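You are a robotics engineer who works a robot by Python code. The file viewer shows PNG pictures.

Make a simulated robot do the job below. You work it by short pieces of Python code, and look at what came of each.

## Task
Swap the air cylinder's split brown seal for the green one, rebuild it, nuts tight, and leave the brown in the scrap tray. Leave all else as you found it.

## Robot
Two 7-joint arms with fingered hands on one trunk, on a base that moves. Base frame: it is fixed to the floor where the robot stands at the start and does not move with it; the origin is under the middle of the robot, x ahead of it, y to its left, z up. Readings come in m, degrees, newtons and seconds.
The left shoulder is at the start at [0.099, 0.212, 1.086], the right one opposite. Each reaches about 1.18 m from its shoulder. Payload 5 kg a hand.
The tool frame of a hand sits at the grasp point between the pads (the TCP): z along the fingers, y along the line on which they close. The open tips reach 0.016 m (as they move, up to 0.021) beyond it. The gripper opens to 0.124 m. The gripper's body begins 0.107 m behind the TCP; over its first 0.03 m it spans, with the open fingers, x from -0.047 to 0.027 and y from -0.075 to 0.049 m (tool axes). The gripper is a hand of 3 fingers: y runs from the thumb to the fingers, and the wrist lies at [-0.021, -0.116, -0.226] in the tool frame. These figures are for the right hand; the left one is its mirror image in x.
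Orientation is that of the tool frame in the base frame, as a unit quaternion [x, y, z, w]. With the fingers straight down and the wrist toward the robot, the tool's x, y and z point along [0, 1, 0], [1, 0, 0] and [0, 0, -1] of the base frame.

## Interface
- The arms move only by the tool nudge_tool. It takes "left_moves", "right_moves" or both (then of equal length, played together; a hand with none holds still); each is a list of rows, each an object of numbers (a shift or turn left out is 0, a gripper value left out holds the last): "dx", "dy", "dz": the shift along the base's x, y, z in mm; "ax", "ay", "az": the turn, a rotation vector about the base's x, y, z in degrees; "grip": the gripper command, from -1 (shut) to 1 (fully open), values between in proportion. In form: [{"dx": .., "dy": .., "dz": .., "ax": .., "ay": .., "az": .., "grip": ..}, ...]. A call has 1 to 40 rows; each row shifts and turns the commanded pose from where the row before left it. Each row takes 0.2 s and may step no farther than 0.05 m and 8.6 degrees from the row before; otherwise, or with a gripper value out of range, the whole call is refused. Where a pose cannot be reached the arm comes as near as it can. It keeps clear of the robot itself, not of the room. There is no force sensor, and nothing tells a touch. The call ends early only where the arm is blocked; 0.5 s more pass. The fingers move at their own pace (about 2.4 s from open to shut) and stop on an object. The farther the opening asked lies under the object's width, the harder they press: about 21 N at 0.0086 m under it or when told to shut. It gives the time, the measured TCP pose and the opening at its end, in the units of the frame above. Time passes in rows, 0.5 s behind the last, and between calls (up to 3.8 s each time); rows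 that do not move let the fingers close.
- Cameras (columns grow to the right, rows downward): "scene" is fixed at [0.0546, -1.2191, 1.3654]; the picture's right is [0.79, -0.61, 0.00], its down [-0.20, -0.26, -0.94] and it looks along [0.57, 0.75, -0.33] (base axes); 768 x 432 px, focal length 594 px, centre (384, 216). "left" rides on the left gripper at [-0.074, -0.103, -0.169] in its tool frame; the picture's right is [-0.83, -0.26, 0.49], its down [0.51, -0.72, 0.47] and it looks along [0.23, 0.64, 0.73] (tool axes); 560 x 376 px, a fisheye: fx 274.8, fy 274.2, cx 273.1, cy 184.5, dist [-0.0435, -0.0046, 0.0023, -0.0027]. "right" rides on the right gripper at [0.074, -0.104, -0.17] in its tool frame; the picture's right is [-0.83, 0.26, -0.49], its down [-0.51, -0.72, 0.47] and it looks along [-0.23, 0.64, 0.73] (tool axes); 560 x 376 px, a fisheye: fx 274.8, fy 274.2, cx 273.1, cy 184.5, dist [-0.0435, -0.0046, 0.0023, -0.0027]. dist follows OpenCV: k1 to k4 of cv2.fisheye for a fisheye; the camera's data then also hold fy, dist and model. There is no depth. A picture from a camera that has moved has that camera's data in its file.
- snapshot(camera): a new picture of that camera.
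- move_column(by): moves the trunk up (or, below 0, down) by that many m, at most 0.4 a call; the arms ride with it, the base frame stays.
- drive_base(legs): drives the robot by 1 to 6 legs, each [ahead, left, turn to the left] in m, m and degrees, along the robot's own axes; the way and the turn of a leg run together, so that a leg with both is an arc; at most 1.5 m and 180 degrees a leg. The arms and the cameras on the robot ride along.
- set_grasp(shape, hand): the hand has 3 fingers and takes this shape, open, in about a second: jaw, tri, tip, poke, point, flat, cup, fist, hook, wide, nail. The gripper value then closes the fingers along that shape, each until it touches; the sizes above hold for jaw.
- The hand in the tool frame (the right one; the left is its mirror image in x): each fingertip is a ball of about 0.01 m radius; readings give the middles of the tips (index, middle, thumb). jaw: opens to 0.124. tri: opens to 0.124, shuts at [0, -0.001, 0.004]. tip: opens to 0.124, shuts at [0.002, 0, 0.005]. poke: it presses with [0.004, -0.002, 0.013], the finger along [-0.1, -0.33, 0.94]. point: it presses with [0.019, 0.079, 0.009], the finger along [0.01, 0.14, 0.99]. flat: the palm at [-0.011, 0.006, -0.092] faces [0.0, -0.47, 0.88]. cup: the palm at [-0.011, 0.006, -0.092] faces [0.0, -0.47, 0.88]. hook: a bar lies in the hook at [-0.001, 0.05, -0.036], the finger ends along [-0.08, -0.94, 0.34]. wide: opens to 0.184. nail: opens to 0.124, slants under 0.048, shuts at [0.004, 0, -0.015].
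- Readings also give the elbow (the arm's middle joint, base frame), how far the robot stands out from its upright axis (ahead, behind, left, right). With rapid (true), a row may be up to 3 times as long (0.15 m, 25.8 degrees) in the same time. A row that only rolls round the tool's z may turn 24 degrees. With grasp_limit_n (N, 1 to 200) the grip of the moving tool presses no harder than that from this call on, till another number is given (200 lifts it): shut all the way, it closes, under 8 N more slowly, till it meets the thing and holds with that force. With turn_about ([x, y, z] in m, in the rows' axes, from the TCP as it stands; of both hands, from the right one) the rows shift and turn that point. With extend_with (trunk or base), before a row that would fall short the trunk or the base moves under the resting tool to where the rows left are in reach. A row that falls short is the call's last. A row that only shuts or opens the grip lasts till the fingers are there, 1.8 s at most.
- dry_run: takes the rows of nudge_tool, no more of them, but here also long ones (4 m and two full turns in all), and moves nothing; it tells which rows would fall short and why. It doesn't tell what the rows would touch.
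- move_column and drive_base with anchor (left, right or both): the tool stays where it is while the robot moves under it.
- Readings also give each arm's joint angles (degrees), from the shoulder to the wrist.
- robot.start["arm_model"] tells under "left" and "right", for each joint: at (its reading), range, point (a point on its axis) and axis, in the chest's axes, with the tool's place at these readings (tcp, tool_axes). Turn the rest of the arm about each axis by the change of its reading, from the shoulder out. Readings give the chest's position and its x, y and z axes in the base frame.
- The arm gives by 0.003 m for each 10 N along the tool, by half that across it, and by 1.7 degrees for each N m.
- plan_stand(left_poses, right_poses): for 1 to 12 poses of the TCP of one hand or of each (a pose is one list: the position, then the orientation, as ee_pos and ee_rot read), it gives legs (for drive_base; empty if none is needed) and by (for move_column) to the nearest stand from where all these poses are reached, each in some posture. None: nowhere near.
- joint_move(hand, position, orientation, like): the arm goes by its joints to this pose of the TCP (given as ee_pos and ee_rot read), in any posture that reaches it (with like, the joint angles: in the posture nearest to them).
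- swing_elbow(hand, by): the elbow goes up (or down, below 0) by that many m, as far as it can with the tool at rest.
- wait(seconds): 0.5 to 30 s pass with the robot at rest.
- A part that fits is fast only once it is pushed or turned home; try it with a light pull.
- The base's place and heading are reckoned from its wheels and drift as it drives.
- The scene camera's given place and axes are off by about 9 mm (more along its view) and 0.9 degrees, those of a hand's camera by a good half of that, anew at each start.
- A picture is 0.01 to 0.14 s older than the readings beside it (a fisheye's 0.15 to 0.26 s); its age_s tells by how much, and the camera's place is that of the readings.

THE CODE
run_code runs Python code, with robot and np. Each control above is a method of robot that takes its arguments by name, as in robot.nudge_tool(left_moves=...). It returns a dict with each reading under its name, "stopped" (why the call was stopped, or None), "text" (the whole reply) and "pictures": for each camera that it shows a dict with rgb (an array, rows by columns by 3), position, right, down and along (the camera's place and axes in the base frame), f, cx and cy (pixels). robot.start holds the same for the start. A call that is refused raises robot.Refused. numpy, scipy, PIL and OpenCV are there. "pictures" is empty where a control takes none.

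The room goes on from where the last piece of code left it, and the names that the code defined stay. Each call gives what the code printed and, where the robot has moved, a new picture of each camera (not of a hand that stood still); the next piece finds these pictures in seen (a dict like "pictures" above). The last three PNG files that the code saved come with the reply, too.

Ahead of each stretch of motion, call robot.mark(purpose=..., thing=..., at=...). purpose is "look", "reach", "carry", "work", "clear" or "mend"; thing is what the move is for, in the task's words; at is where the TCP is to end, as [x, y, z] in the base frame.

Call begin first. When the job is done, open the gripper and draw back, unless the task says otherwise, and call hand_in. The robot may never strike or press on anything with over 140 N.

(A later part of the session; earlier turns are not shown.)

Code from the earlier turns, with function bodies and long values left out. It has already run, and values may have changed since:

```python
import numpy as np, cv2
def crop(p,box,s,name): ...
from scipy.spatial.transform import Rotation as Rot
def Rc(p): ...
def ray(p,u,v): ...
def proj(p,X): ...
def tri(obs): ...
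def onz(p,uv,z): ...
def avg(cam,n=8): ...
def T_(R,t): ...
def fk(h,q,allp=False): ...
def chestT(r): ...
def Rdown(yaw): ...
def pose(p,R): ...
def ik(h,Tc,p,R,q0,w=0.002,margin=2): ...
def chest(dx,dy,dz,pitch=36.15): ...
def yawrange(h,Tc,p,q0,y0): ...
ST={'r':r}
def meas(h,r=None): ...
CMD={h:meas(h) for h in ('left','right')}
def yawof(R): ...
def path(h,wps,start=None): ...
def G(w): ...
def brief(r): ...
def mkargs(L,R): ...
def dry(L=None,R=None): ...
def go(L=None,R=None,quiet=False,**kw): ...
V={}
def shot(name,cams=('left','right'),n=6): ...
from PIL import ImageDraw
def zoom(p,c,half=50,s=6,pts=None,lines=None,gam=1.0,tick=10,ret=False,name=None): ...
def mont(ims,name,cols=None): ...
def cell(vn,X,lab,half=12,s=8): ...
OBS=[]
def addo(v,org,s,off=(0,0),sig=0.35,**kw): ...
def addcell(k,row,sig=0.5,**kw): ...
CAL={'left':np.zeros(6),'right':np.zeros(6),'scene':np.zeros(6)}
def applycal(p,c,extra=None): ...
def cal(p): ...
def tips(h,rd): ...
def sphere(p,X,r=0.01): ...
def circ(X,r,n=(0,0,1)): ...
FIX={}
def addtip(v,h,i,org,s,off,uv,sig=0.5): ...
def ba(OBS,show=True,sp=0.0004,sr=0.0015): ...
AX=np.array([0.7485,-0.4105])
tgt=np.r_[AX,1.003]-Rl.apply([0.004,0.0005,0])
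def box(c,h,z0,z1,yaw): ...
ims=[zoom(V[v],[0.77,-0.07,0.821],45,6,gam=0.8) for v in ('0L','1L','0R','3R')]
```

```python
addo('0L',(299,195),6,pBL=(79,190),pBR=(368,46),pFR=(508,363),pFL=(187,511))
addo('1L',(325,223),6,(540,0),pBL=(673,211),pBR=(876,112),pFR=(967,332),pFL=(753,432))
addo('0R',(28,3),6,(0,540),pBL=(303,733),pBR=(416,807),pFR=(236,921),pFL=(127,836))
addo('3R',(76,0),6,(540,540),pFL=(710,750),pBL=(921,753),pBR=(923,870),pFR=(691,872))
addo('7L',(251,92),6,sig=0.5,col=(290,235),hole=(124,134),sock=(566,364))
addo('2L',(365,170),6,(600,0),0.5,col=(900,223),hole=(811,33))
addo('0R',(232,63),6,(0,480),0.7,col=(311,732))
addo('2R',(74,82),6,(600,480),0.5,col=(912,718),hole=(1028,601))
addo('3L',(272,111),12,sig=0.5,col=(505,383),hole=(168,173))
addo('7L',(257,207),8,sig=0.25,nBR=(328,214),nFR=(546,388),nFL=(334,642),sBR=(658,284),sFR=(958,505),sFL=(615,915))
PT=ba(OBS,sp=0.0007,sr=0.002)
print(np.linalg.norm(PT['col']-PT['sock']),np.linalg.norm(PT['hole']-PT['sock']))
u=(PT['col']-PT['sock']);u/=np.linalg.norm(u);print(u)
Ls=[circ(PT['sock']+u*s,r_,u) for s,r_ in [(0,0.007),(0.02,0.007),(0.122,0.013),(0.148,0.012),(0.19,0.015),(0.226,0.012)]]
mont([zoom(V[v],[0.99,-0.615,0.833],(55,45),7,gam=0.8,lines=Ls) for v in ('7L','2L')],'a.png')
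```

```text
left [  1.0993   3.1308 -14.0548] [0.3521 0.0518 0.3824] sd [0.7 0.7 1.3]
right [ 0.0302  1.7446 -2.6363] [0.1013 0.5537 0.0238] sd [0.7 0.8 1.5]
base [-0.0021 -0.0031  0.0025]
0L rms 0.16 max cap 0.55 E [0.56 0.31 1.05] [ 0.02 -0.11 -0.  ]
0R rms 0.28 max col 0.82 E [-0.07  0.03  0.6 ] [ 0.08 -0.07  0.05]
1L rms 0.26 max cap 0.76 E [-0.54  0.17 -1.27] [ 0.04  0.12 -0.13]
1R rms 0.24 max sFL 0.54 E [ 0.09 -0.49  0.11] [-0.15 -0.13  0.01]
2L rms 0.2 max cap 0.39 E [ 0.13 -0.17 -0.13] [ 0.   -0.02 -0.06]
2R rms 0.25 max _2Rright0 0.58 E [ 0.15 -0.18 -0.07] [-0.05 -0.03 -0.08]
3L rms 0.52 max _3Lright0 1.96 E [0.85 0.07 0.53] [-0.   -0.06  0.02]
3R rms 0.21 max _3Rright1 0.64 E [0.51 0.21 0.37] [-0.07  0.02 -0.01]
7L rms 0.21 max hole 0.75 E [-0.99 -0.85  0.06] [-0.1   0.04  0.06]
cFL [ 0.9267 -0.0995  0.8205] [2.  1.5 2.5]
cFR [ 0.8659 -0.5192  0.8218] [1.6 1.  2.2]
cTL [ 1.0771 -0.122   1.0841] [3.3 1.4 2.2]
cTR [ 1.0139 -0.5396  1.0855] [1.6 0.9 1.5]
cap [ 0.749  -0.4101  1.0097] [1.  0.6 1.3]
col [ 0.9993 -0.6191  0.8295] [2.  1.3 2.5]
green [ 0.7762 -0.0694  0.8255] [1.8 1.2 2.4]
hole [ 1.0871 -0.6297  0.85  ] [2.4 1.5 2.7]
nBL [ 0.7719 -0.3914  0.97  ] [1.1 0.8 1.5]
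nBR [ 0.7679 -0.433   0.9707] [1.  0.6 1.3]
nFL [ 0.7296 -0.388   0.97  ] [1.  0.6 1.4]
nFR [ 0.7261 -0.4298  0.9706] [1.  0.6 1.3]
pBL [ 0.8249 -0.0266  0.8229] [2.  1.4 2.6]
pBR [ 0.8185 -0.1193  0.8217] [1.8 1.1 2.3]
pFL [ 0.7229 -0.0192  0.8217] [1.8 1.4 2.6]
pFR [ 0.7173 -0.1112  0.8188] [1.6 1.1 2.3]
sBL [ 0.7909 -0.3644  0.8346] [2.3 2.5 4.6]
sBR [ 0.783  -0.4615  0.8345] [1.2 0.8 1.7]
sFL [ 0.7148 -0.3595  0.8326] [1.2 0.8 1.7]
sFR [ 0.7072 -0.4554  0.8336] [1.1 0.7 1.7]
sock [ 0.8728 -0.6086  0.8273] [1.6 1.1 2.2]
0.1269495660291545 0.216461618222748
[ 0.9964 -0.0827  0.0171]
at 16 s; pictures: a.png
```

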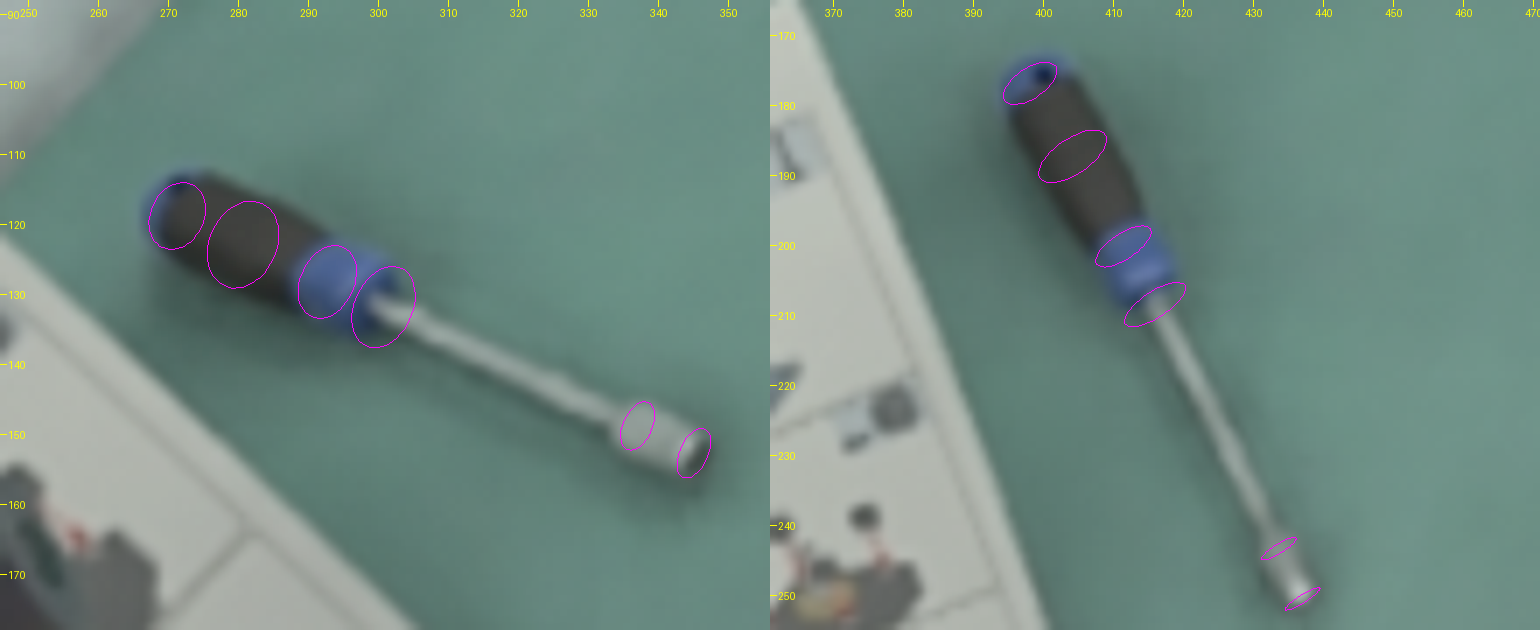

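```python
ZT=0.820
u=np.array([0.9962,-0.0835,0.03]);u/=np.linalg.norm(u);SOCK0=np.array([0.8728,-0.6086,0.8273])
Rr=Rdown(85.2)
DG=SOCK0+u*0.140;DG[2]=0.835
dgt=DG-Rr.apply([-0.004,0,0.002]);print(dgt)
CAPSPOT=np.array([0.665,-0.15,0.8368])
Lw=[dict(p=[0.72,-0.34,1.04],n=3),dict(p=CAPSPOT+[0,0,0.06],n=7),dict(p=CAPSPOT+[0,0,0.012],n=2),dict(p=CAPSPOT,n=2)]
Rw=[dict(p=[0.93,-0.66,1.0],R=Rdown(75),n=6),dict(p=dgt+[0,0,0.07],R=Rr,n=6)]
t=dry(Lw,Rw+[dict(p=dgt,n=2)])
if 'short' not in t:
    robot.mark(purpose="carry",thing="yellow rod cap",at=list(CAPSPOT))
    go(Lw,Rw); shot('8')
    Ls=[circ(SOCK0+u*s,r_,u) for s,r_ in [(0,0.007),(0.02,0.007),(0.128,0.013),(0.15,0.012),(0.19,0.015),(0.222,0.012)]]
    mont([zoom(V['8R'],DG-u*0.05,(80,70),5,gam=0.8,lines=Ls),zoom(V['8L'],(270,240),(70,70),5,gam=0.8)],'a.png')
```

```text
[ 1.0083 -0.62    0.837 ]
14 rows: every row is in reach
left fingertips at the last pose, as now bent (base frame): [[0.673, -0.167, 0.831], [0.69, -0.148, 0.831], [0.647, -0.141, 0.833]]
right fingertips at the last pose, as now bent (base frame): [[1.005, -0.581, 0.831], [1.028, -0.583, 0.831], [1.006, -0.661, 0.833]]
t 19.6 stopped: None chest [0.174, -0.3728, 1.3356]
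left [ 0.6655 -0.1523  0.8365] err mm [ 0.5 -2.3 -0.3] deg [-0.21  0.14  0.1 ] w 0.0183 q [51.3, 68.6, -66.2, 127.1, 35.0, -47.1, 38.6]
right [ 1.0089 -0.6215  0.9042] err mm [ 0.6 -1.5 -2.8] deg [0.12 0.22 0.1 ] w 0.0594 q [74.7, 25.3, -37.2, 49.0, 80.4, -86.7, -77.3]
at 20 s; pictures: scene, right, left, a.png
```

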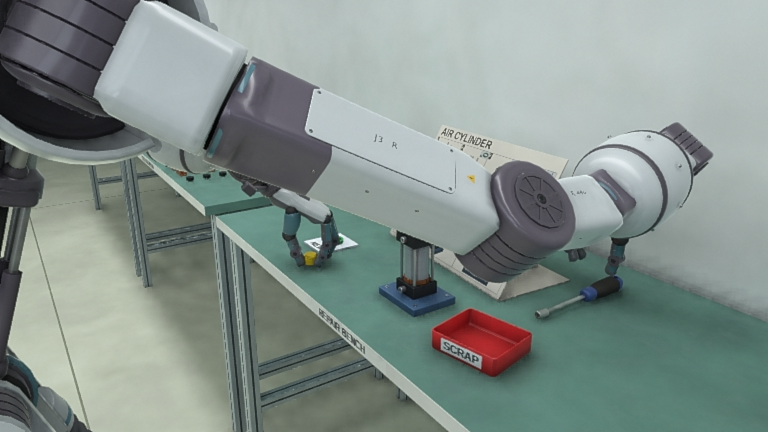

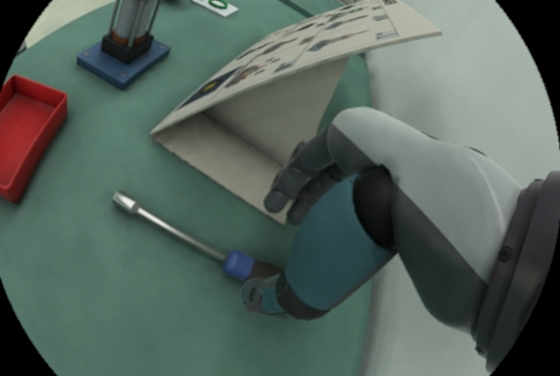

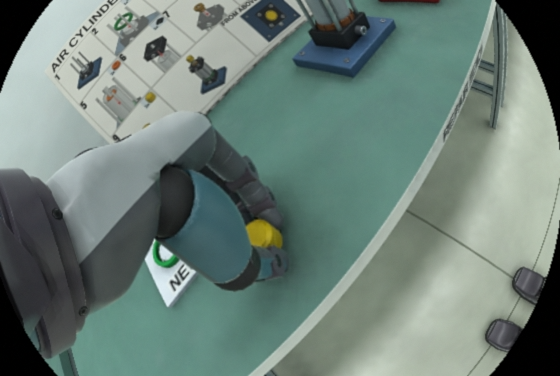

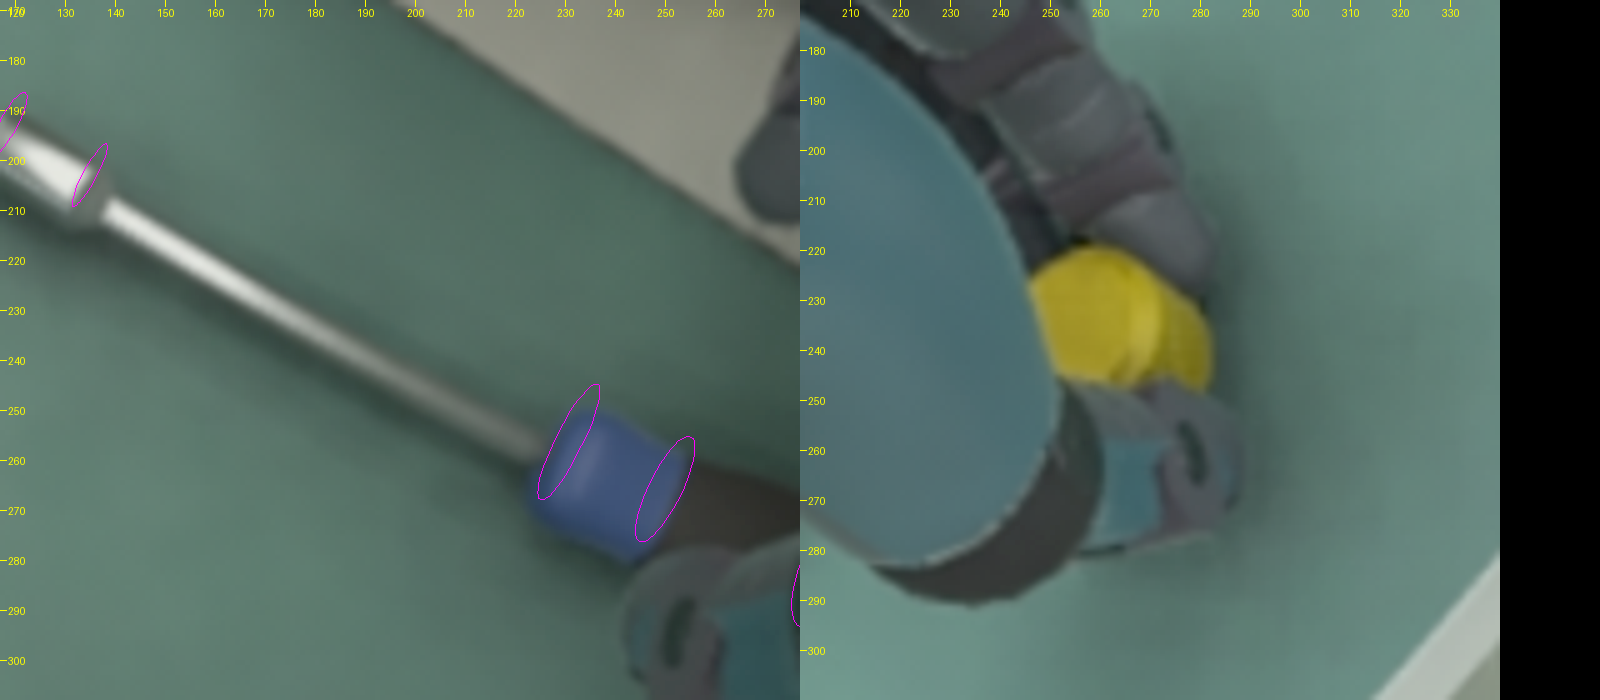

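```python
def cells(v,names,half=12,s=8):
    ims=[];org={}
    for k in names:
        c=proj(cal(V[v]),PT[k]);org[k]=np.array([int(round(c[0]-half)),int(round(c[1]-half))])
        im=zoom(V[v],PT[k],half,s,tick=5,gam=0.8,pts=[PT[k]]);ImageDraw.Draw(im).text((im.width-70,im.height-14),v+' '+k,fill=(255,0,0));ims.append(im)
    return ims,org
n1=['sFR','sBR','cFR','cTR','sock','col','pBR','pFR'];n2=['sBL','sFL','sFR','pFL','pFR','pBL','cFL','cFR']
i1,o1=cells('8R',n1);i2,o2=cells('8L',n2)
mont(i1+i2,'a.png',8)
```

```text
at 20 s; pictures: a.png
```

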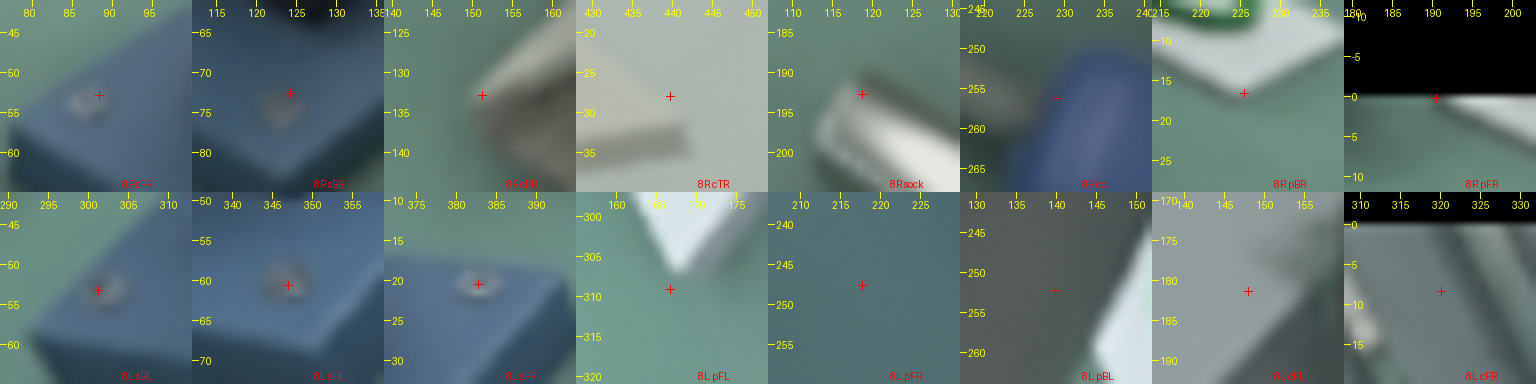

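```python
def addcells(v,org,names,row=0,W=192,s=8,sig=0.4,**kw):
    for k,uv in kw.items(): addo(v,org[k],s,(W*names.index(k),W*row),sig,**{k:uv})
addcells('8R',o1,n1,0,sFR=(87,104),sBR=(280,109),cFR=(468,100),cTR=(685,122),sock=(836,116),pBR=(1238,101))
addcells('8R',o1,n1,0,sig=1.0,col=(1050,117))
addcells('8L',o2,n2,1,sBL=(105,292),sFL=(286,285),sFR=(479,285),pFL=(678,275))
PT=ba(OBS,sp=0.0007,sr=0.002)
u=PT['col']-PT['sock'];print(u/np.linalg.norm(u))
```

```text
left [  0.7681   3.6016 -12.9819] [0.462  0.1265 0.37  ] sd [0.7 0.6 1. ]
right [-0.3494  1.4711 -1.5468] [0.0331 0.668  0.0169] sd [0.6 0.7 1.2]
base [-0.0026 -0.0029  0.0037]
0L rms 0.15 max cap 0.51 E [0.8  0.08 0.47] [-0.01 -0.09 -0.  ]
0R rms 0.31 max col 0.99 E [-0.19  0.13  0.6 ] [ 0.06 -0.07  0.08]
1L rms 0.3 max sock 0.8 E [-0.49  0.18 -1.56] [ 0.03  0.13 -0.12]
1R rms 0.26 max cTR 0.54 E [-0.01 -0.35  0.14] [-0.12 -0.12  0.04]
2L rms 0.24 max sock 0.58 E [ 0.18 -0.45 -0.08] [-0.04 -0.02 -0.1 ]
2R rms 0.29 max cFR 0.74 E [ 0.13 -0.16 -0.  ] [-0.02 -0.03 -0.08]
3L rms 0.48 max _3Lright0 1.78 E [ 1.03 -0.19  0.45] [-0.02 -0.08 -0.02]
3R rms 0.26 max sock 0.72 E [ 0.41 -0.17  0.43] [-0.14  0.04 -0.07]
7L rms 0.22 max hole 0.76 E [-0.88 -1.2   0.06] [-0.12  0.02  0.01]
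8L rms 0.13 max sFL 0.23 E [-0.46  0.33  0.24] [0.02 0.02 0.05]
8R rms 0.2 max sock 0.52 E [0.29 0.93 0.07] [ 0.09 -0.06 -0.02]
cFL [ 0.9289 -0.1007  0.8186] [1.6 1.2 1.8]
cFR [ 0.8661 -0.5202  0.8224] [0.9 0.8 1.1]
cTL [ 1.0794 -0.1231  1.0827] [3.1 1.2 1.9]
cTR [ 1.0155 -0.5409  1.0845] [0.9 0.7 0.9]
cap [ 0.7501 -0.4108  1.0086] [0.8 0.5 0.9]
col [ 0.9998 -0.6205  0.8295] [1.2 1.  1.6]
green [ 0.7784 -0.0701  0.8233] [1.3 0.9 1.6]
hole [ 1.0878 -0.6314  0.8496] [2.2 1.3 2.4]
nBL [ 0.7731 -0.3922  0.969 ] [0.9 0.7 1.2]
nBR [ 0.769  -0.4338  0.9696] [0.8 0.5 1. ]
nFL [ 0.7308 -0.3887  0.9688] [0.8 0.5 0.9]
nFR [ 0.7272 -0.4305  0.9695] [0.7 0.5 0.9]
pBL [ 0.8274 -0.0274  0.8205] [1.5 1.1 1.8]
pBR [ 0.8206 -0.1202  0.8196] [1.2 0.9 1.4]
pFL [ 0.7253 -0.0198  0.8192] [1.4 1.  1.6]
pFR [ 0.7194 -0.1119  0.8166] [1.2 0.9 1.6]
sBL [ 0.7929 -0.3665  0.8318] [1.2 1.1 1.6]
sBR [ 0.7844 -0.4626  0.833 ] [0.8 0.6 1.1]
sFL [ 0.7162 -0.3603  0.8312] [0.8 0.6 1.1]
sFR [ 0.7083 -0.4564  0.8325] [0.8 0.6 1. ]
sock [ 0.8728 -0.6106  0.827 ] [0.9 0.8 1.2]
[ 0.9967 -0.0783  0.0193]
at 20 s; pictures: none, as the robot has not moved
```

```python
ZT=0.819
dgt=np.array([1.0083,-0.6207,0.839])
CAPSPOT=CAPSPOT-[0,0,0.0017]
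robot.mark(purpose="reach",thing="nut driver",at=list(dgt))
go([dict(p=CAPSPOT,n=1),dict(n=5,g=G(0.05))],[dict(p=dgt+[0,0,0.015],n=3,g=G(0.05)),dict(p=dgt,n=2)])
shot('9',n=4)
T=tips('right',ST['r'])
mont([zoom(V['9R'],(265,235),(70,70),5,gam=0.8,lines=[sphere(V['9R'],t) for t in T],pts=[PT['col']]),zoom(V['9L'],(270,240),(70,70),5,gam=0.8)],'a.png')
```

```text
t 21.3 stopped: None chest [0.1731, -0.3729, 1.3361]
left [ 0.6662 -0.1541  0.8358] err mm [ 1.2 -4.1  0.7] deg [-0.1  -0.06  0.  ] w 0.0564 q [51.2, 68.5, -66.2, 127.0, 34.8, -46.9, 38.7]
right [ 1.0103 -0.6213  0.8377] err mm [ 2.  -0.6 -1.3] deg [0.12 0.11 0.1 ] w 0.0494 q [73.2, 22.6, -37.1, 41.4, 79.2, -83.0, -83.8]
at 21 s; pictures: scene, right, left, a.png
```

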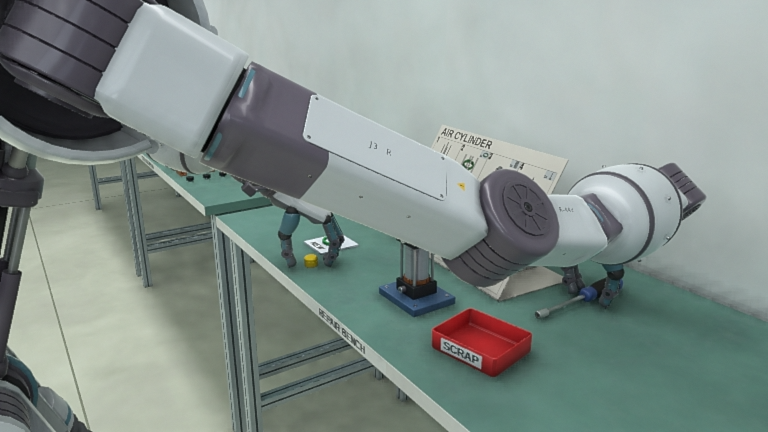

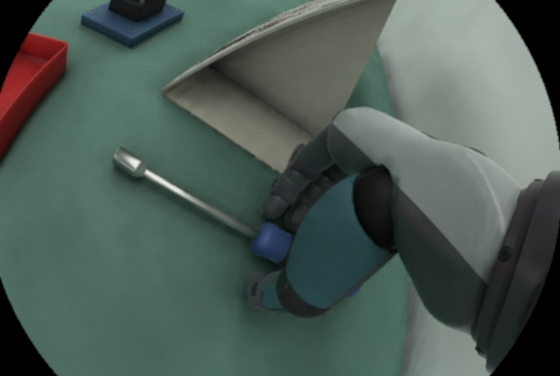

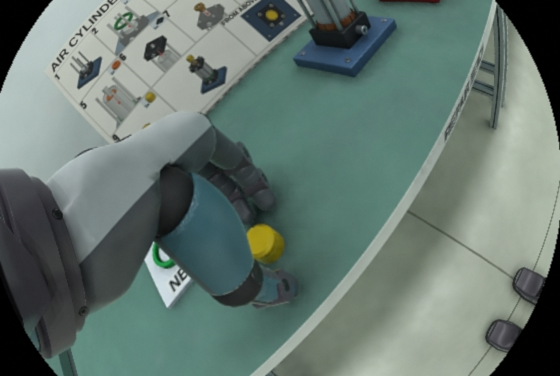

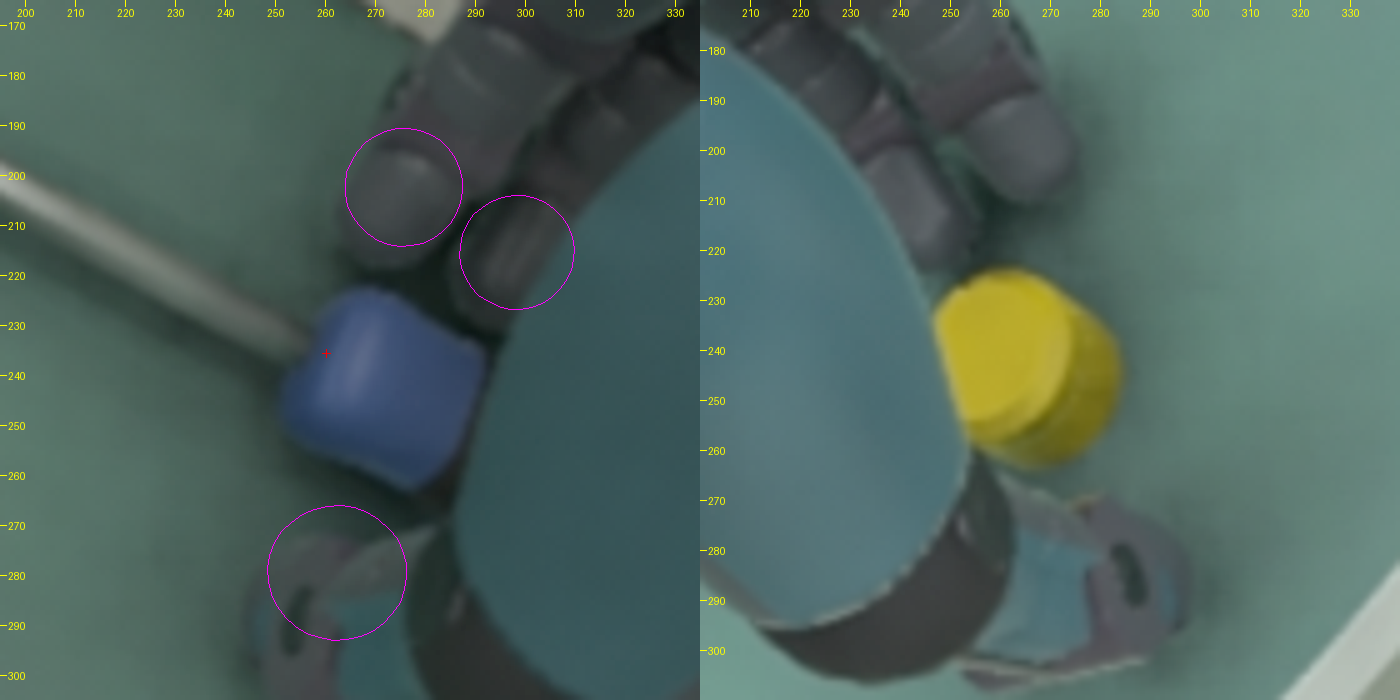

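```python
def avg(cam,n=8):
    rs=[robot.snapshot(camera=cam) for i in range(n)];ps=[q['pictures'][cam] for q in rs]
    p=dict(ps[-1]); p['rgb']=np.clip(np.mean([q['rgb'].astype(float) for q in ps],0)+.5,0,255).astype(np.uint8)
    p['read']={k:v for k,v in rs[-1].items() if k not in('pictures','text')}
    return p
def shot(name,cams=('left','right'),n=5):
    for c in cams:
        p=avg(c,n);p['cam']=c;p['cmd']=dict(CMD);V[name+c[0].upper()]=p
s=robot.snapshot(camera='right');print(s['text'])
print(ST['r']['text'])
print(s['pictures']['right']['position'],V['9R']['position'],ST['r']['pictures']['right']['position'])
```

```text
taken
clock: 21.3
left_ee_pos: [0.6662, -0.1541, 0.8358]
left_ee_rot: [0.866, 0.5, 0.0, 0.001]
left_grip_width: 0.0564
left_shape: jaw
left_fingertips: [[-0.0087, 0.0369, 0.0048], [0.0162, 0.0355, 0.0053], [-0.0015, -0.043, 0.0029]]
left_joint angles: [51.2, 68.5, -66.2, 127.0, 34.8, -46.9, 38.7]
left_elbow: [0.3215, 0.2748, 1.1662]
right_ee_pos: [1.0103, -0.6213, 0.8377]
right_ee_rot: [0.041, 0.999, 0.001, -0.001]
right_grip_width: 0.0494
right_shape: jaw
right_fingertips: [[0.0081, 0.0339, 0.0048], [-0.0153, 0.0335, 0.0039], [0.0, -0.0354, 0.0029]]
right_joint angles: [73.2, 22.6, -37.1, 41.4, 79.2, -83.0, -83.8]
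right_elbow: [0.5817, -0.7494, 1.1025]
left joints allow a turn about the tool's z of: [220.0, -80.0]
right joints allow a turn about the tool's z of: [210.0, -20.0]
trunk travel left (down, up): [-0.515, 0.049]
robot x, y, heading: [0.1503, -0.3717, 0.1]
stands out: [0.915, 0.26, 0.731, 0.486]
chest position: [0.1731, -0.3729, 1.3361]
chest axes: [[0.956, -0.0036, -0.2933], [0.0038, 1.0, 0.0001], [0.2933, -0.0012, 0.956]]
Traceback (most recent call last):
  File "code24", line 12, in <module>
    print(s['pictures']['right']['position'],V['9R']['position'],ST['r']['pictures']['right']['position'])
                                                                 ~~~~~~~~~~~~~~~~~~~^^^^^^^^^
KeyError: 'right'
at 21 s; pictures: none, as the robot has not moved
```

```python
for v in sorted(V):
    p=V[v]
    if 'read' in p and p['cam']!='scene':
        tp,R=meas(p['cam'],p['read']);print(v,R.inv().apply(p['position']-tp)*1000,np.degrees((R.inv()*Rot.from_matrix(Rc(p).T)).as_rotvec()))
```

```text
2L [ -74.3694 -102.4907 -169.2907] [ -31.7599  -48.8213 -144.2163]
2R [  74.0142 -101.4407 -171.0673] [-31.7501  49.0447 144.1294]
3L [ -72.2755 -102.5962 -169.8813] [ -31.7594  -48.8783 -144.1102]
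3R [  73.3848 -101.375  -171.4135] [-31.7873  48.9    144.2577]
4L [ -74.3113 -103.833  -167.6277] [ -31.8426  -48.7915 -144.0656]
4R [  72.9874 -102.0566 -170.5662] [-31.7544  48.8887 144.0582]
5L [ -74.1514 -103.5115 -167.9652] [ -31.7419  -48.6403 -144.1332]
5R [  72.9872 -102.057  -170.4662] [-31.7507  48.8976 144.0598]
6L [ -71.879  -103.7798 -169.0579] [ -31.7752  -48.9417 -144.1346]
6R [  72.9872 -102.057  -170.4662] [-31.7515  48.8929 144.0575]
7L [ -71.0214 -103.5379 -168.2189] [ -31.7729  -48.8636 -143.9856]
7R [  72.9169 -101.9857 -170.5661] [-31.7365  48.8874 144.0668]
8L [ -72.9026 -102.8622 -167.2484] [ -31.8902  -48.7781 -143.9382]
8R [  73.2134 -102.4769 -169.691 ] [-32.0107  48.8665 144.1559]
9L [ -72.2898 -104.8312 -168.9096] [ -31.694   -48.8346 -144.1087]
9R [  73.9038 -103.3515 -169.245 ] [-31.8618  48.917  144.1188]
at 21 s; pictures: none, as the robot has not moved
```

```python
MT={}
for h,t in (('left',[-0.074,-0.103,-0.169]),('right',[0.074,-0.104,-0.170])):
    Rs=Rot.concatenate([meas(h,p['read'])[1].inv()*Rot.from_matrix(Rc(p).T) for p in V.values() if p['cam']==h and 'read' in p])
    MT[h]=T_(Rs.mean().as_matrix(),t)
def fuse(p):
    h=p['cam'];Tc=T_(Rot.from_matrix(Rc(p).T).as_matrix(),p['position']);T=Tc@np.linalg.inv(MT[h])
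    if 'read' in p:
        tp,R=meas(h,p['read']);T=T_(Rot.concatenate([R,Rot.from_matrix(T[:3,:3])]).mean().as_matrix(),(tp+T[:3,3])/2)
    p['T']=T
def camT(h,c=None):
    c=CAL[h] if c is None else c
    return MT[h]@T_(cv2.Rodrigues(np.array(c[3:6],float))[0],c[:3])
def tcpT(p,extra='own'):
    T=p['T'].copy();e=p.get('extra') if isinstance(extra,str) else extra
    if e is not None: T[:3,3]+=e[:3];T[:3,:3]=cv2.Rodrigues(np.array(e[3:6],float))[0]@T[:3,:3]
    return T
_old=applycal
def applycal(p,c,extra=None):
    if p['cam']=='scene': return _old(p,c,extra)
    if 'T' not in p: fuse(p)
    T=tcpT(p,extra)@camT(p['cam'],c)
    q={k:p[k] for k in ('f','cx','cy','fy','dist','model') if k in p}
    q.update(position=T[:3,3],right=T[:3,0],down=T[:3,1],along=T[:3,2]);return q
def W(p,x,extra='own'):
    if 'T' not in p: fuse(p)
    T=tcpT(p,extra);return np.asarray(x)@T[:3,:3].T+T[:3,3]
def toTool(p,X):
    T=tcpT(p);return (np.asarray(X)-T[:3,3])@T[:3,:3]
for p in V.values():
    if p['cam']!='scene': fuse(p)
def addtip(v,h,i,org,s,off,uv,sig=0.6):
    n='_%s%s%d'%(v,h,i);pv=V[v[:-1]+h[0].upper()];FIX[n]=W(pv,pv['read'][h+'_fingertips'][i],None)
    if uv: addo(v,org,s,off,sig,**{n:uv})
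for n in list(FIX): addtip(n[1:3],n[3:-1],int(n[-1]),None,None,None,None)
addtip('9R','right',0,(195,165),5,(0,0),(390,212));addtip('9L','left',0,(200,170),5,(700,0),(1022,146))
OBS=[o if not o[1].startswith('_3Lright') else (o[0],o[1],o[2],1.2) for o in OBS]
PT=ba(OBS,sp=0.0008,sr=0.002)
DRVGRIP=(CMD['right'][0].copy(),CMD['right'][1])
robot.mark(purpose="reach",thing="nut driver",at=list(dgt))
go(R=[dict(n=1,g=-1),dict(n=1)])
print(ST['r']['right_fingertips'])
```

```text
left [  0.3528   2.9219 -13.8922] [0.3733 0.0844 0.2883] sd [0.7 0.6 1.1]
right [ 1.6393 -0.7828 -1.1706] [ 0.091   0.5663 -0.0714] sd [0.6 0.7 1.3]
base [-0.0012 -0.0024  0.003 ]
0L rms 0.15 max cap 0.51 E [1.45 0.05 0.87] [-0.03 -0.05  0.01]
0R rms 0.3 max col 0.95 E [-0.34  0.54  0.53] [ 0.06 -0.02  0.11]
1L rms 0.28 max sock 0.79 E [-0.78  0.02 -2.18] [ 0.01  0.08 -0.1 ]
1R rms 0.25 max sFL 0.54 E [-0.02 -0.57  0.04] [-0.11 -0.08  0.04]
2L rms 0.25 max _2Lleft0 0.57 E [ 0.26 -0.79 -0.24] [-0.02 -0.01 -0.02]
2R rms 0.33 max cFR 0.77 E [ 0.26 -0.02  0.05] [ 0.02 -0.04 -0.07]
3L rms 0.63 max _3Lright2 1.86 E [2.   0.1  0.64] [ 0.01 -0.05  0.02]
3R rms 0.32 max _3Rright1 0.91 E [ 0.01 -0.56  0.23] [-0.12  0.1  -0.06]
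7L rms 0.18 max hole 0.59 E [-0.71 -0.5   0.12] [-0.02 -0.02  0.04]
8L rms 0.14 max sFL 0.27 E [-0.98  0.47  0.08] [ 0.01 -0.    0.01]
8R rms 0.22 max sock 0.52 E [ 0.36  1.08 -0.07] [ 0.03 -0.03 -0.04]
9L rms 1.43 max _9Lleft0 2.0 E [ 0. -0.  0.] [-0. -0. -0.]
9R rms 1.61 max _9Rright0 2.06 E [0. 0. 0.] [-0.  0. -0.]
cFL [ 0.9267 -0.1005  0.8206] [1.5 1.2 1.8]
cFR [ 0.8653 -0.5194  0.8244] [0.9 0.8 1.1]
cTL [ 1.0776 -0.1223  1.0839] [3.1 1.2 1.9]
cTR [ 1.0148 -0.5399  1.0856] [1.  0.8 1. ]
cap [ 0.7494 -0.4107  1.0104] [0.8 0.5 1. ]
col [ 0.9991 -0.6191  0.8311] [1.2 1.  1.6]
green [ 0.7764 -0.0705  0.8255] [1.3 0.9 1.6]
hole [ 1.0872 -0.6299  0.8507] [2.2 1.3 2.4]
nBL [ 0.7722 -0.3921  0.9708] [0.9 0.7 1.2]
nBR [ 0.7682 -0.4337  0.9716] [0.8 0.5 1.1]
nFL [ 0.73   -0.3887  0.9707] [0.8 0.5 1. ]
nFR [ 0.7266 -0.4305  0.9714] [0.8 0.5 1. ]
pBL [ 0.8251 -0.0277  0.8226] [1.5 1.1 1.8]
pBR [ 0.8186 -0.1204  0.8215] [1.2 0.9 1.4]
pFL [ 0.7231 -0.0206  0.8215] [1.4 1.  1.6]
pFR [ 0.7176 -0.1124  0.8188] [1.2 0.9 1.5]
sBL [ 0.7917 -0.3661  0.8341] [1.2 1.1 1.5]
sBR [ 0.7836 -0.4621  0.835 ] [0.8 0.6 1.1]
sFL [ 0.7152 -0.3603  0.8334] [0.8 0.6 1.1]
sFR [ 0.7076 -0.4562  0.8348] [0.8 0.6 1. ]
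sock [ 0.8723 -0.6095  0.829 ] [0.9 0.8 1.2]
t 23.8 stopped: None chest [0.1732, -0.3729, 1.336]
left [ 0.6661 -0.154   0.836 ] err mm [ 1.1 -4.   0.9] deg [-0.26 -0.02  0.  ] w 0.0495 q [51.2, 68.5, -66.2, 127.0, 34.8, -46.9, 38.7]
right [ 1.0101 -0.6214  0.8381] err mm [ 1.8 -0.7 -0.9] deg [0.12 0.11 0.21] w 0.0231 q [73.2, 22.7, -37.1, 41.5, 79.2, -83.1, -83.8]
[[0.0077, 0.0215, 0.0054], [-0.0157, 0.0211, 0.004], [0.0001, -0.02, 0.0038]]
at 24 s; pictures: scene, right, left
```

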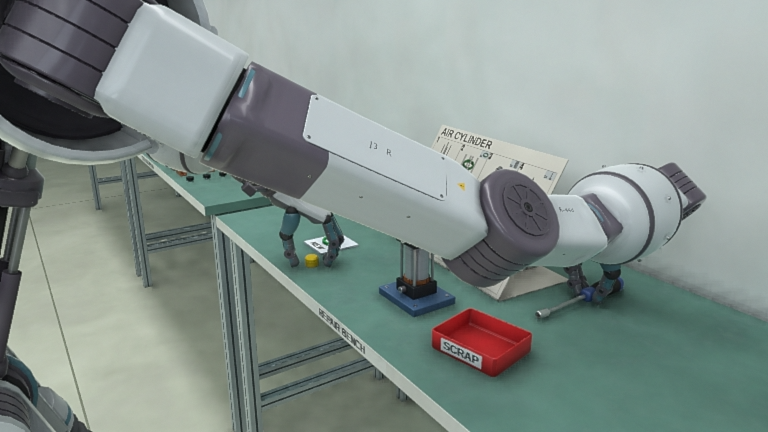

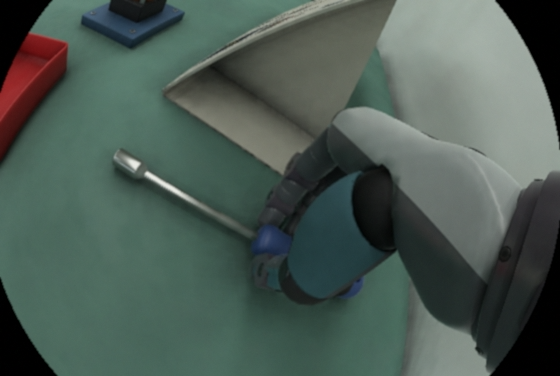

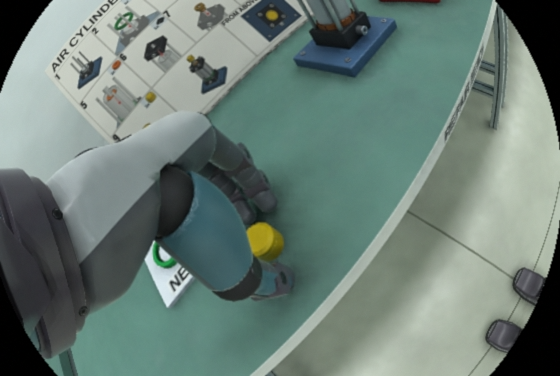

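```python
shot('10',n=4)
def Rside(phi,pitch=0,up=False):
    c,s=np.cos(np.radians(phi)),np.sin(np.radians(phi));z=np.array([c,s,0]);x=np.array([0,0,1. if up else -1.]);y=np.cross(z,x)
    return Rot.from_rotvec(np.radians(pitch)*np.array([-s,c,0]))*Rot.from_matrix(np.array([x,y,z]).T)
RH=Rside(25,1.5);HP=np.array([0.74,-0.55,1.09])
Rmid=Rot.from_rotvec((RH*CMD['right'][1].inv()).as_rotvec()*0.55)*CMD['right'][1]
Rw=[dict(d=[0,0,0.015],n=2),dict(d=[-0.01,-0.005,0.07],n=3),dict(p=[0.85,-0.63,1.05],R=Rmid,n=7),dict(p=HP,R=RH,n=6)]
Lw=[dict(d=[0,0,0.05],n=3),dict(d=[0.01,-0.02,0.12],n=3),dict(p=[0.72,-0.36,1.22],R=Rdown(-70),n=7),dict(p=[0.74,-0.53,1.24],R=Rdown(-90),n=5)]
t=dry(Lw,Rw)
if 'short' not in t:
    robot.mark(purpose="carry",thing="nut driver",at=list(HP))
    go(Lw,Rw); shot('11')
```

```text
18 rows: every row is in reach
left fingertips at the last pose, as now bent (base frame): [[0.731, -0.567, 1.235], [0.755, -0.567, 1.235], [0.739, -0.496, 1.236]]
right fingertips at the last pose, as now bent (base frame): [[0.737, -0.53, 1.081], [0.736, -0.529, 1.105], [0.752, -0.568, 1.089]]
t 28.1 stopped: None chest [0.1736, -0.3721, 1.3364]
left [ 0.7398 -0.5321  1.2404] err mm [-0.2 -2.1  0.4] deg [ 0.11  0.   -0.11] w 0.0485 q [96.8, 18.8, -60.4, 101.7, 91.5, -81.2, -9.6]
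right [ 0.7405 -0.5503  1.089 ] err mm [ 0.5 -0.3 -1. ] deg [-0.23 -0.06  0.09] w 0.0228 q [12.3, 36.7, 3.5, 126.7, 104.0, -48.7, -141.7]
at 28 s; pictures: scene, right, left
```

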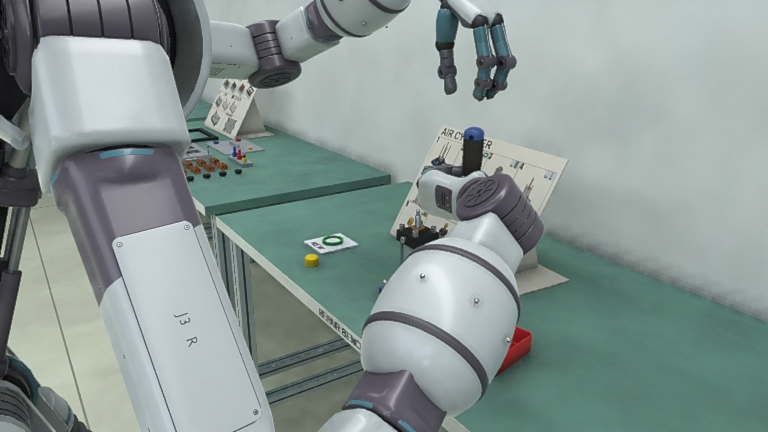

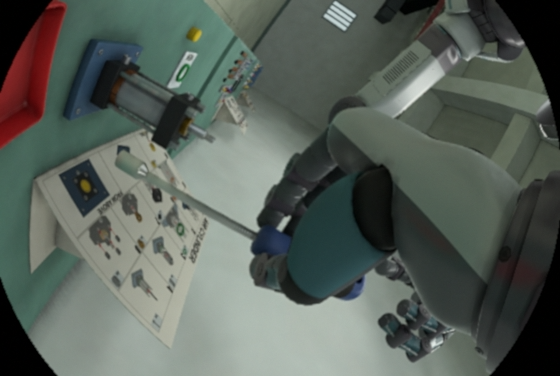

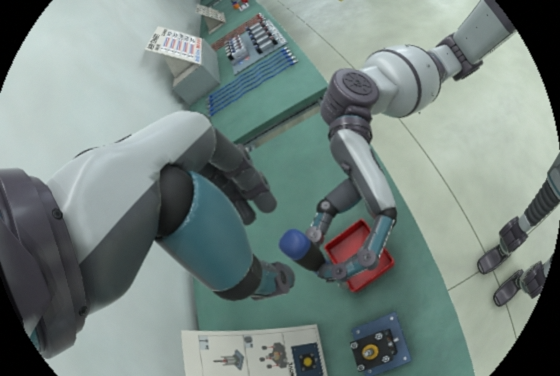

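```python
PROF=[(0,0.007),(0.022,0.007),(0.128,0.013),(0.15,0.012),(0.19,0.015),(0.22,0.013)]
def drvlines(tip,ax): return [circ(tip+ax*s,r_,ax) for s,r_ in PROF]+[np.array([tip+ax*s for s in np.linspace(0,0.226,12)])]
tipT=toTool(V['10R'],PT['sock']);axT=toTool(V['10R'],PT['sock']+np.array([0.9965,-0.08,0.03]))-tipT;print(tipT,axT)
tip=W(V['11R'],tipT);ax=W(V['11R'],tipT+axT)-tip;print(tip,ax)
zoom(V['11R'],(230,215),(145,90),5,lines=drvlines(tip,ax),gam=0.8,name='a.png')
zoom(V['11L'],(320,265),(55,50),9,lines=drvlines(tip,ax),gam=0.8,name='b.png')
zoom(V['11R'],(145,100),(85,70),7,pts=[PT[k] for k in ('nFL','nFR','nBR','nBL','sFR','sBR','sFL')],gam=0.7,name='c.png')
```

```text
Traceback (most recent call last):
  File "code28", line 4, in <module>
    tipT=toTool(V['10R'],PT['sock']);axT=toTool(V['10R'],PT['sock']+np.array([0.9965,-0.08,0.03]))-tipT;print(tipT,axT)
  File "code26", line 29, in toTool
    T=tcpT(p);return (np.asarray(X)-T[:3,3])@T[:3,:3]
  File "code26", line 15, in tcpT
    T=p['T'].copy();e=p.get('extra') if isinstance(extra,str) else extra
      ~^^^^^
KeyError: 'T'
at 28 s; pictures: none, as the robot has not moved
```

```python
def shot(name,cams=('left','right'),n=5):
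    for c in cams:
        p=avg(c,n);p['cam']=c;p['cmd']=dict(CMD);V[name+c[0].upper()]=p
        if c!='scene': fuse(p)
for p in V.values():
    if p['cam']!='scene' and 'T' not in p: fuse(p)
tipT=toTool(V['10R'],PT['sock']);axT=toTool(V['10R'],PT['sock']+np.array([0.9965,-0.08,0.03]))-tipT;print(tipT,axT)
tip=W(V['11R'],tipT);ax=W(V['11R'],tipT+axT)-tip;print(tip,ax)
zoom(V['11R'],(240,220),(140,90),5,lines=drvlines(tip,ax),gam=0.8,name='a.png')
zoom(V['11L'],(345,305),(75,75),7,lines=drvlines(tip,ax),pts=[PT[k] for k in ('nFL','nFR','nBR','nBL','sFR','sBR','sFL')],gam=0.8,name='b.png')
zoom(V['11R'],(145,100),(85,70),7,pts=[PT[k] for k in ('nFL','nFR','nBR','nBL','sFR','sBR','sFL')],gam=0.7,name='c.png')
```

```text
Traceback (most recent call last):
  File "code29", line 7, in <module>
    if p['cam']!='scene' and 'T' not in p: fuse(p)
                                           ~~~~^^^
  File "code26", line 9, in fuse
    tp,R=meas(h,p['read']);T=T_(Rot.concatenate([R,Rot.from_matrix(T[:3,:3])]).mean().as_matrix(),(tp+T[:3,3])/2)
         ~~~~^^^^^^^^^^^^^
  File "code9", line 6, in meas
    r=r or ST['r'];return np.array(r[h+'_ee_pos'],float),Rot.from_quat(r[h+'_ee_rot'])
                                   ~^^^^^^^^^^^^^
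KeyError: 'left_ee_pos'
at 28 s; pictures: none, as the robot has not moved
```

```python
def shot(name,cams=('left','right'),n=5):
    for c in cams:
        p=avg(c,n);p['cam']=c;p['cmd']=dict(CMD);p['read']={k:v for k,v in ST['r'].items() if k not in('pictures','text')};V[name+c[0].upper()]=p
        if c!='scene': fuse(p)
for k in ('10L','10R'): V[k].pop('read');fuse(V[k])
shot('11')
tipT=toTool(V['10R'],PT['sock']);axT=toTool(V['10R'],PT['sock']+np.array([0.9965,-0.08,0.03]))-tipT;print(tipT,axT)
tip=W(V['11R'],tipT);ax=W(V['11R'],tipT+axT)-tip;print(tip,ax)
zoom(V['11R'],(240,220),(140,90),5,lines=drvlines(tip,ax),gam=0.8,name='a.png')
zoom(V['11L'],(345,305),(75,75),7,lines=drvlines(tip,ax),pts=[PT[k] for k in ('nFL','nFR','nBR','nBL','sFR','sBR','sFL')],gam=0.8,name='b.png')
zoom(V['11R'],(145,100),(85,70),7,pts=[PT[k] for k in ('nFL','nFR','nBR','nBL','sFR','sBR','sFL')],gam=0.7,name='c.png')
```

```text
[ 0.1385 -0.      0.0088] [-0.9996  0.0019 -0.0318]
[ 0.7451 -0.5484  0.9509] [-0.0059  0.003   1.0001]
a.png origin 100 130 scale 5
b.png origin 270 230 scale 7
c.png origin 60 30 scale 7
at 28 s; pictures: a.png, b.png, c.png
```

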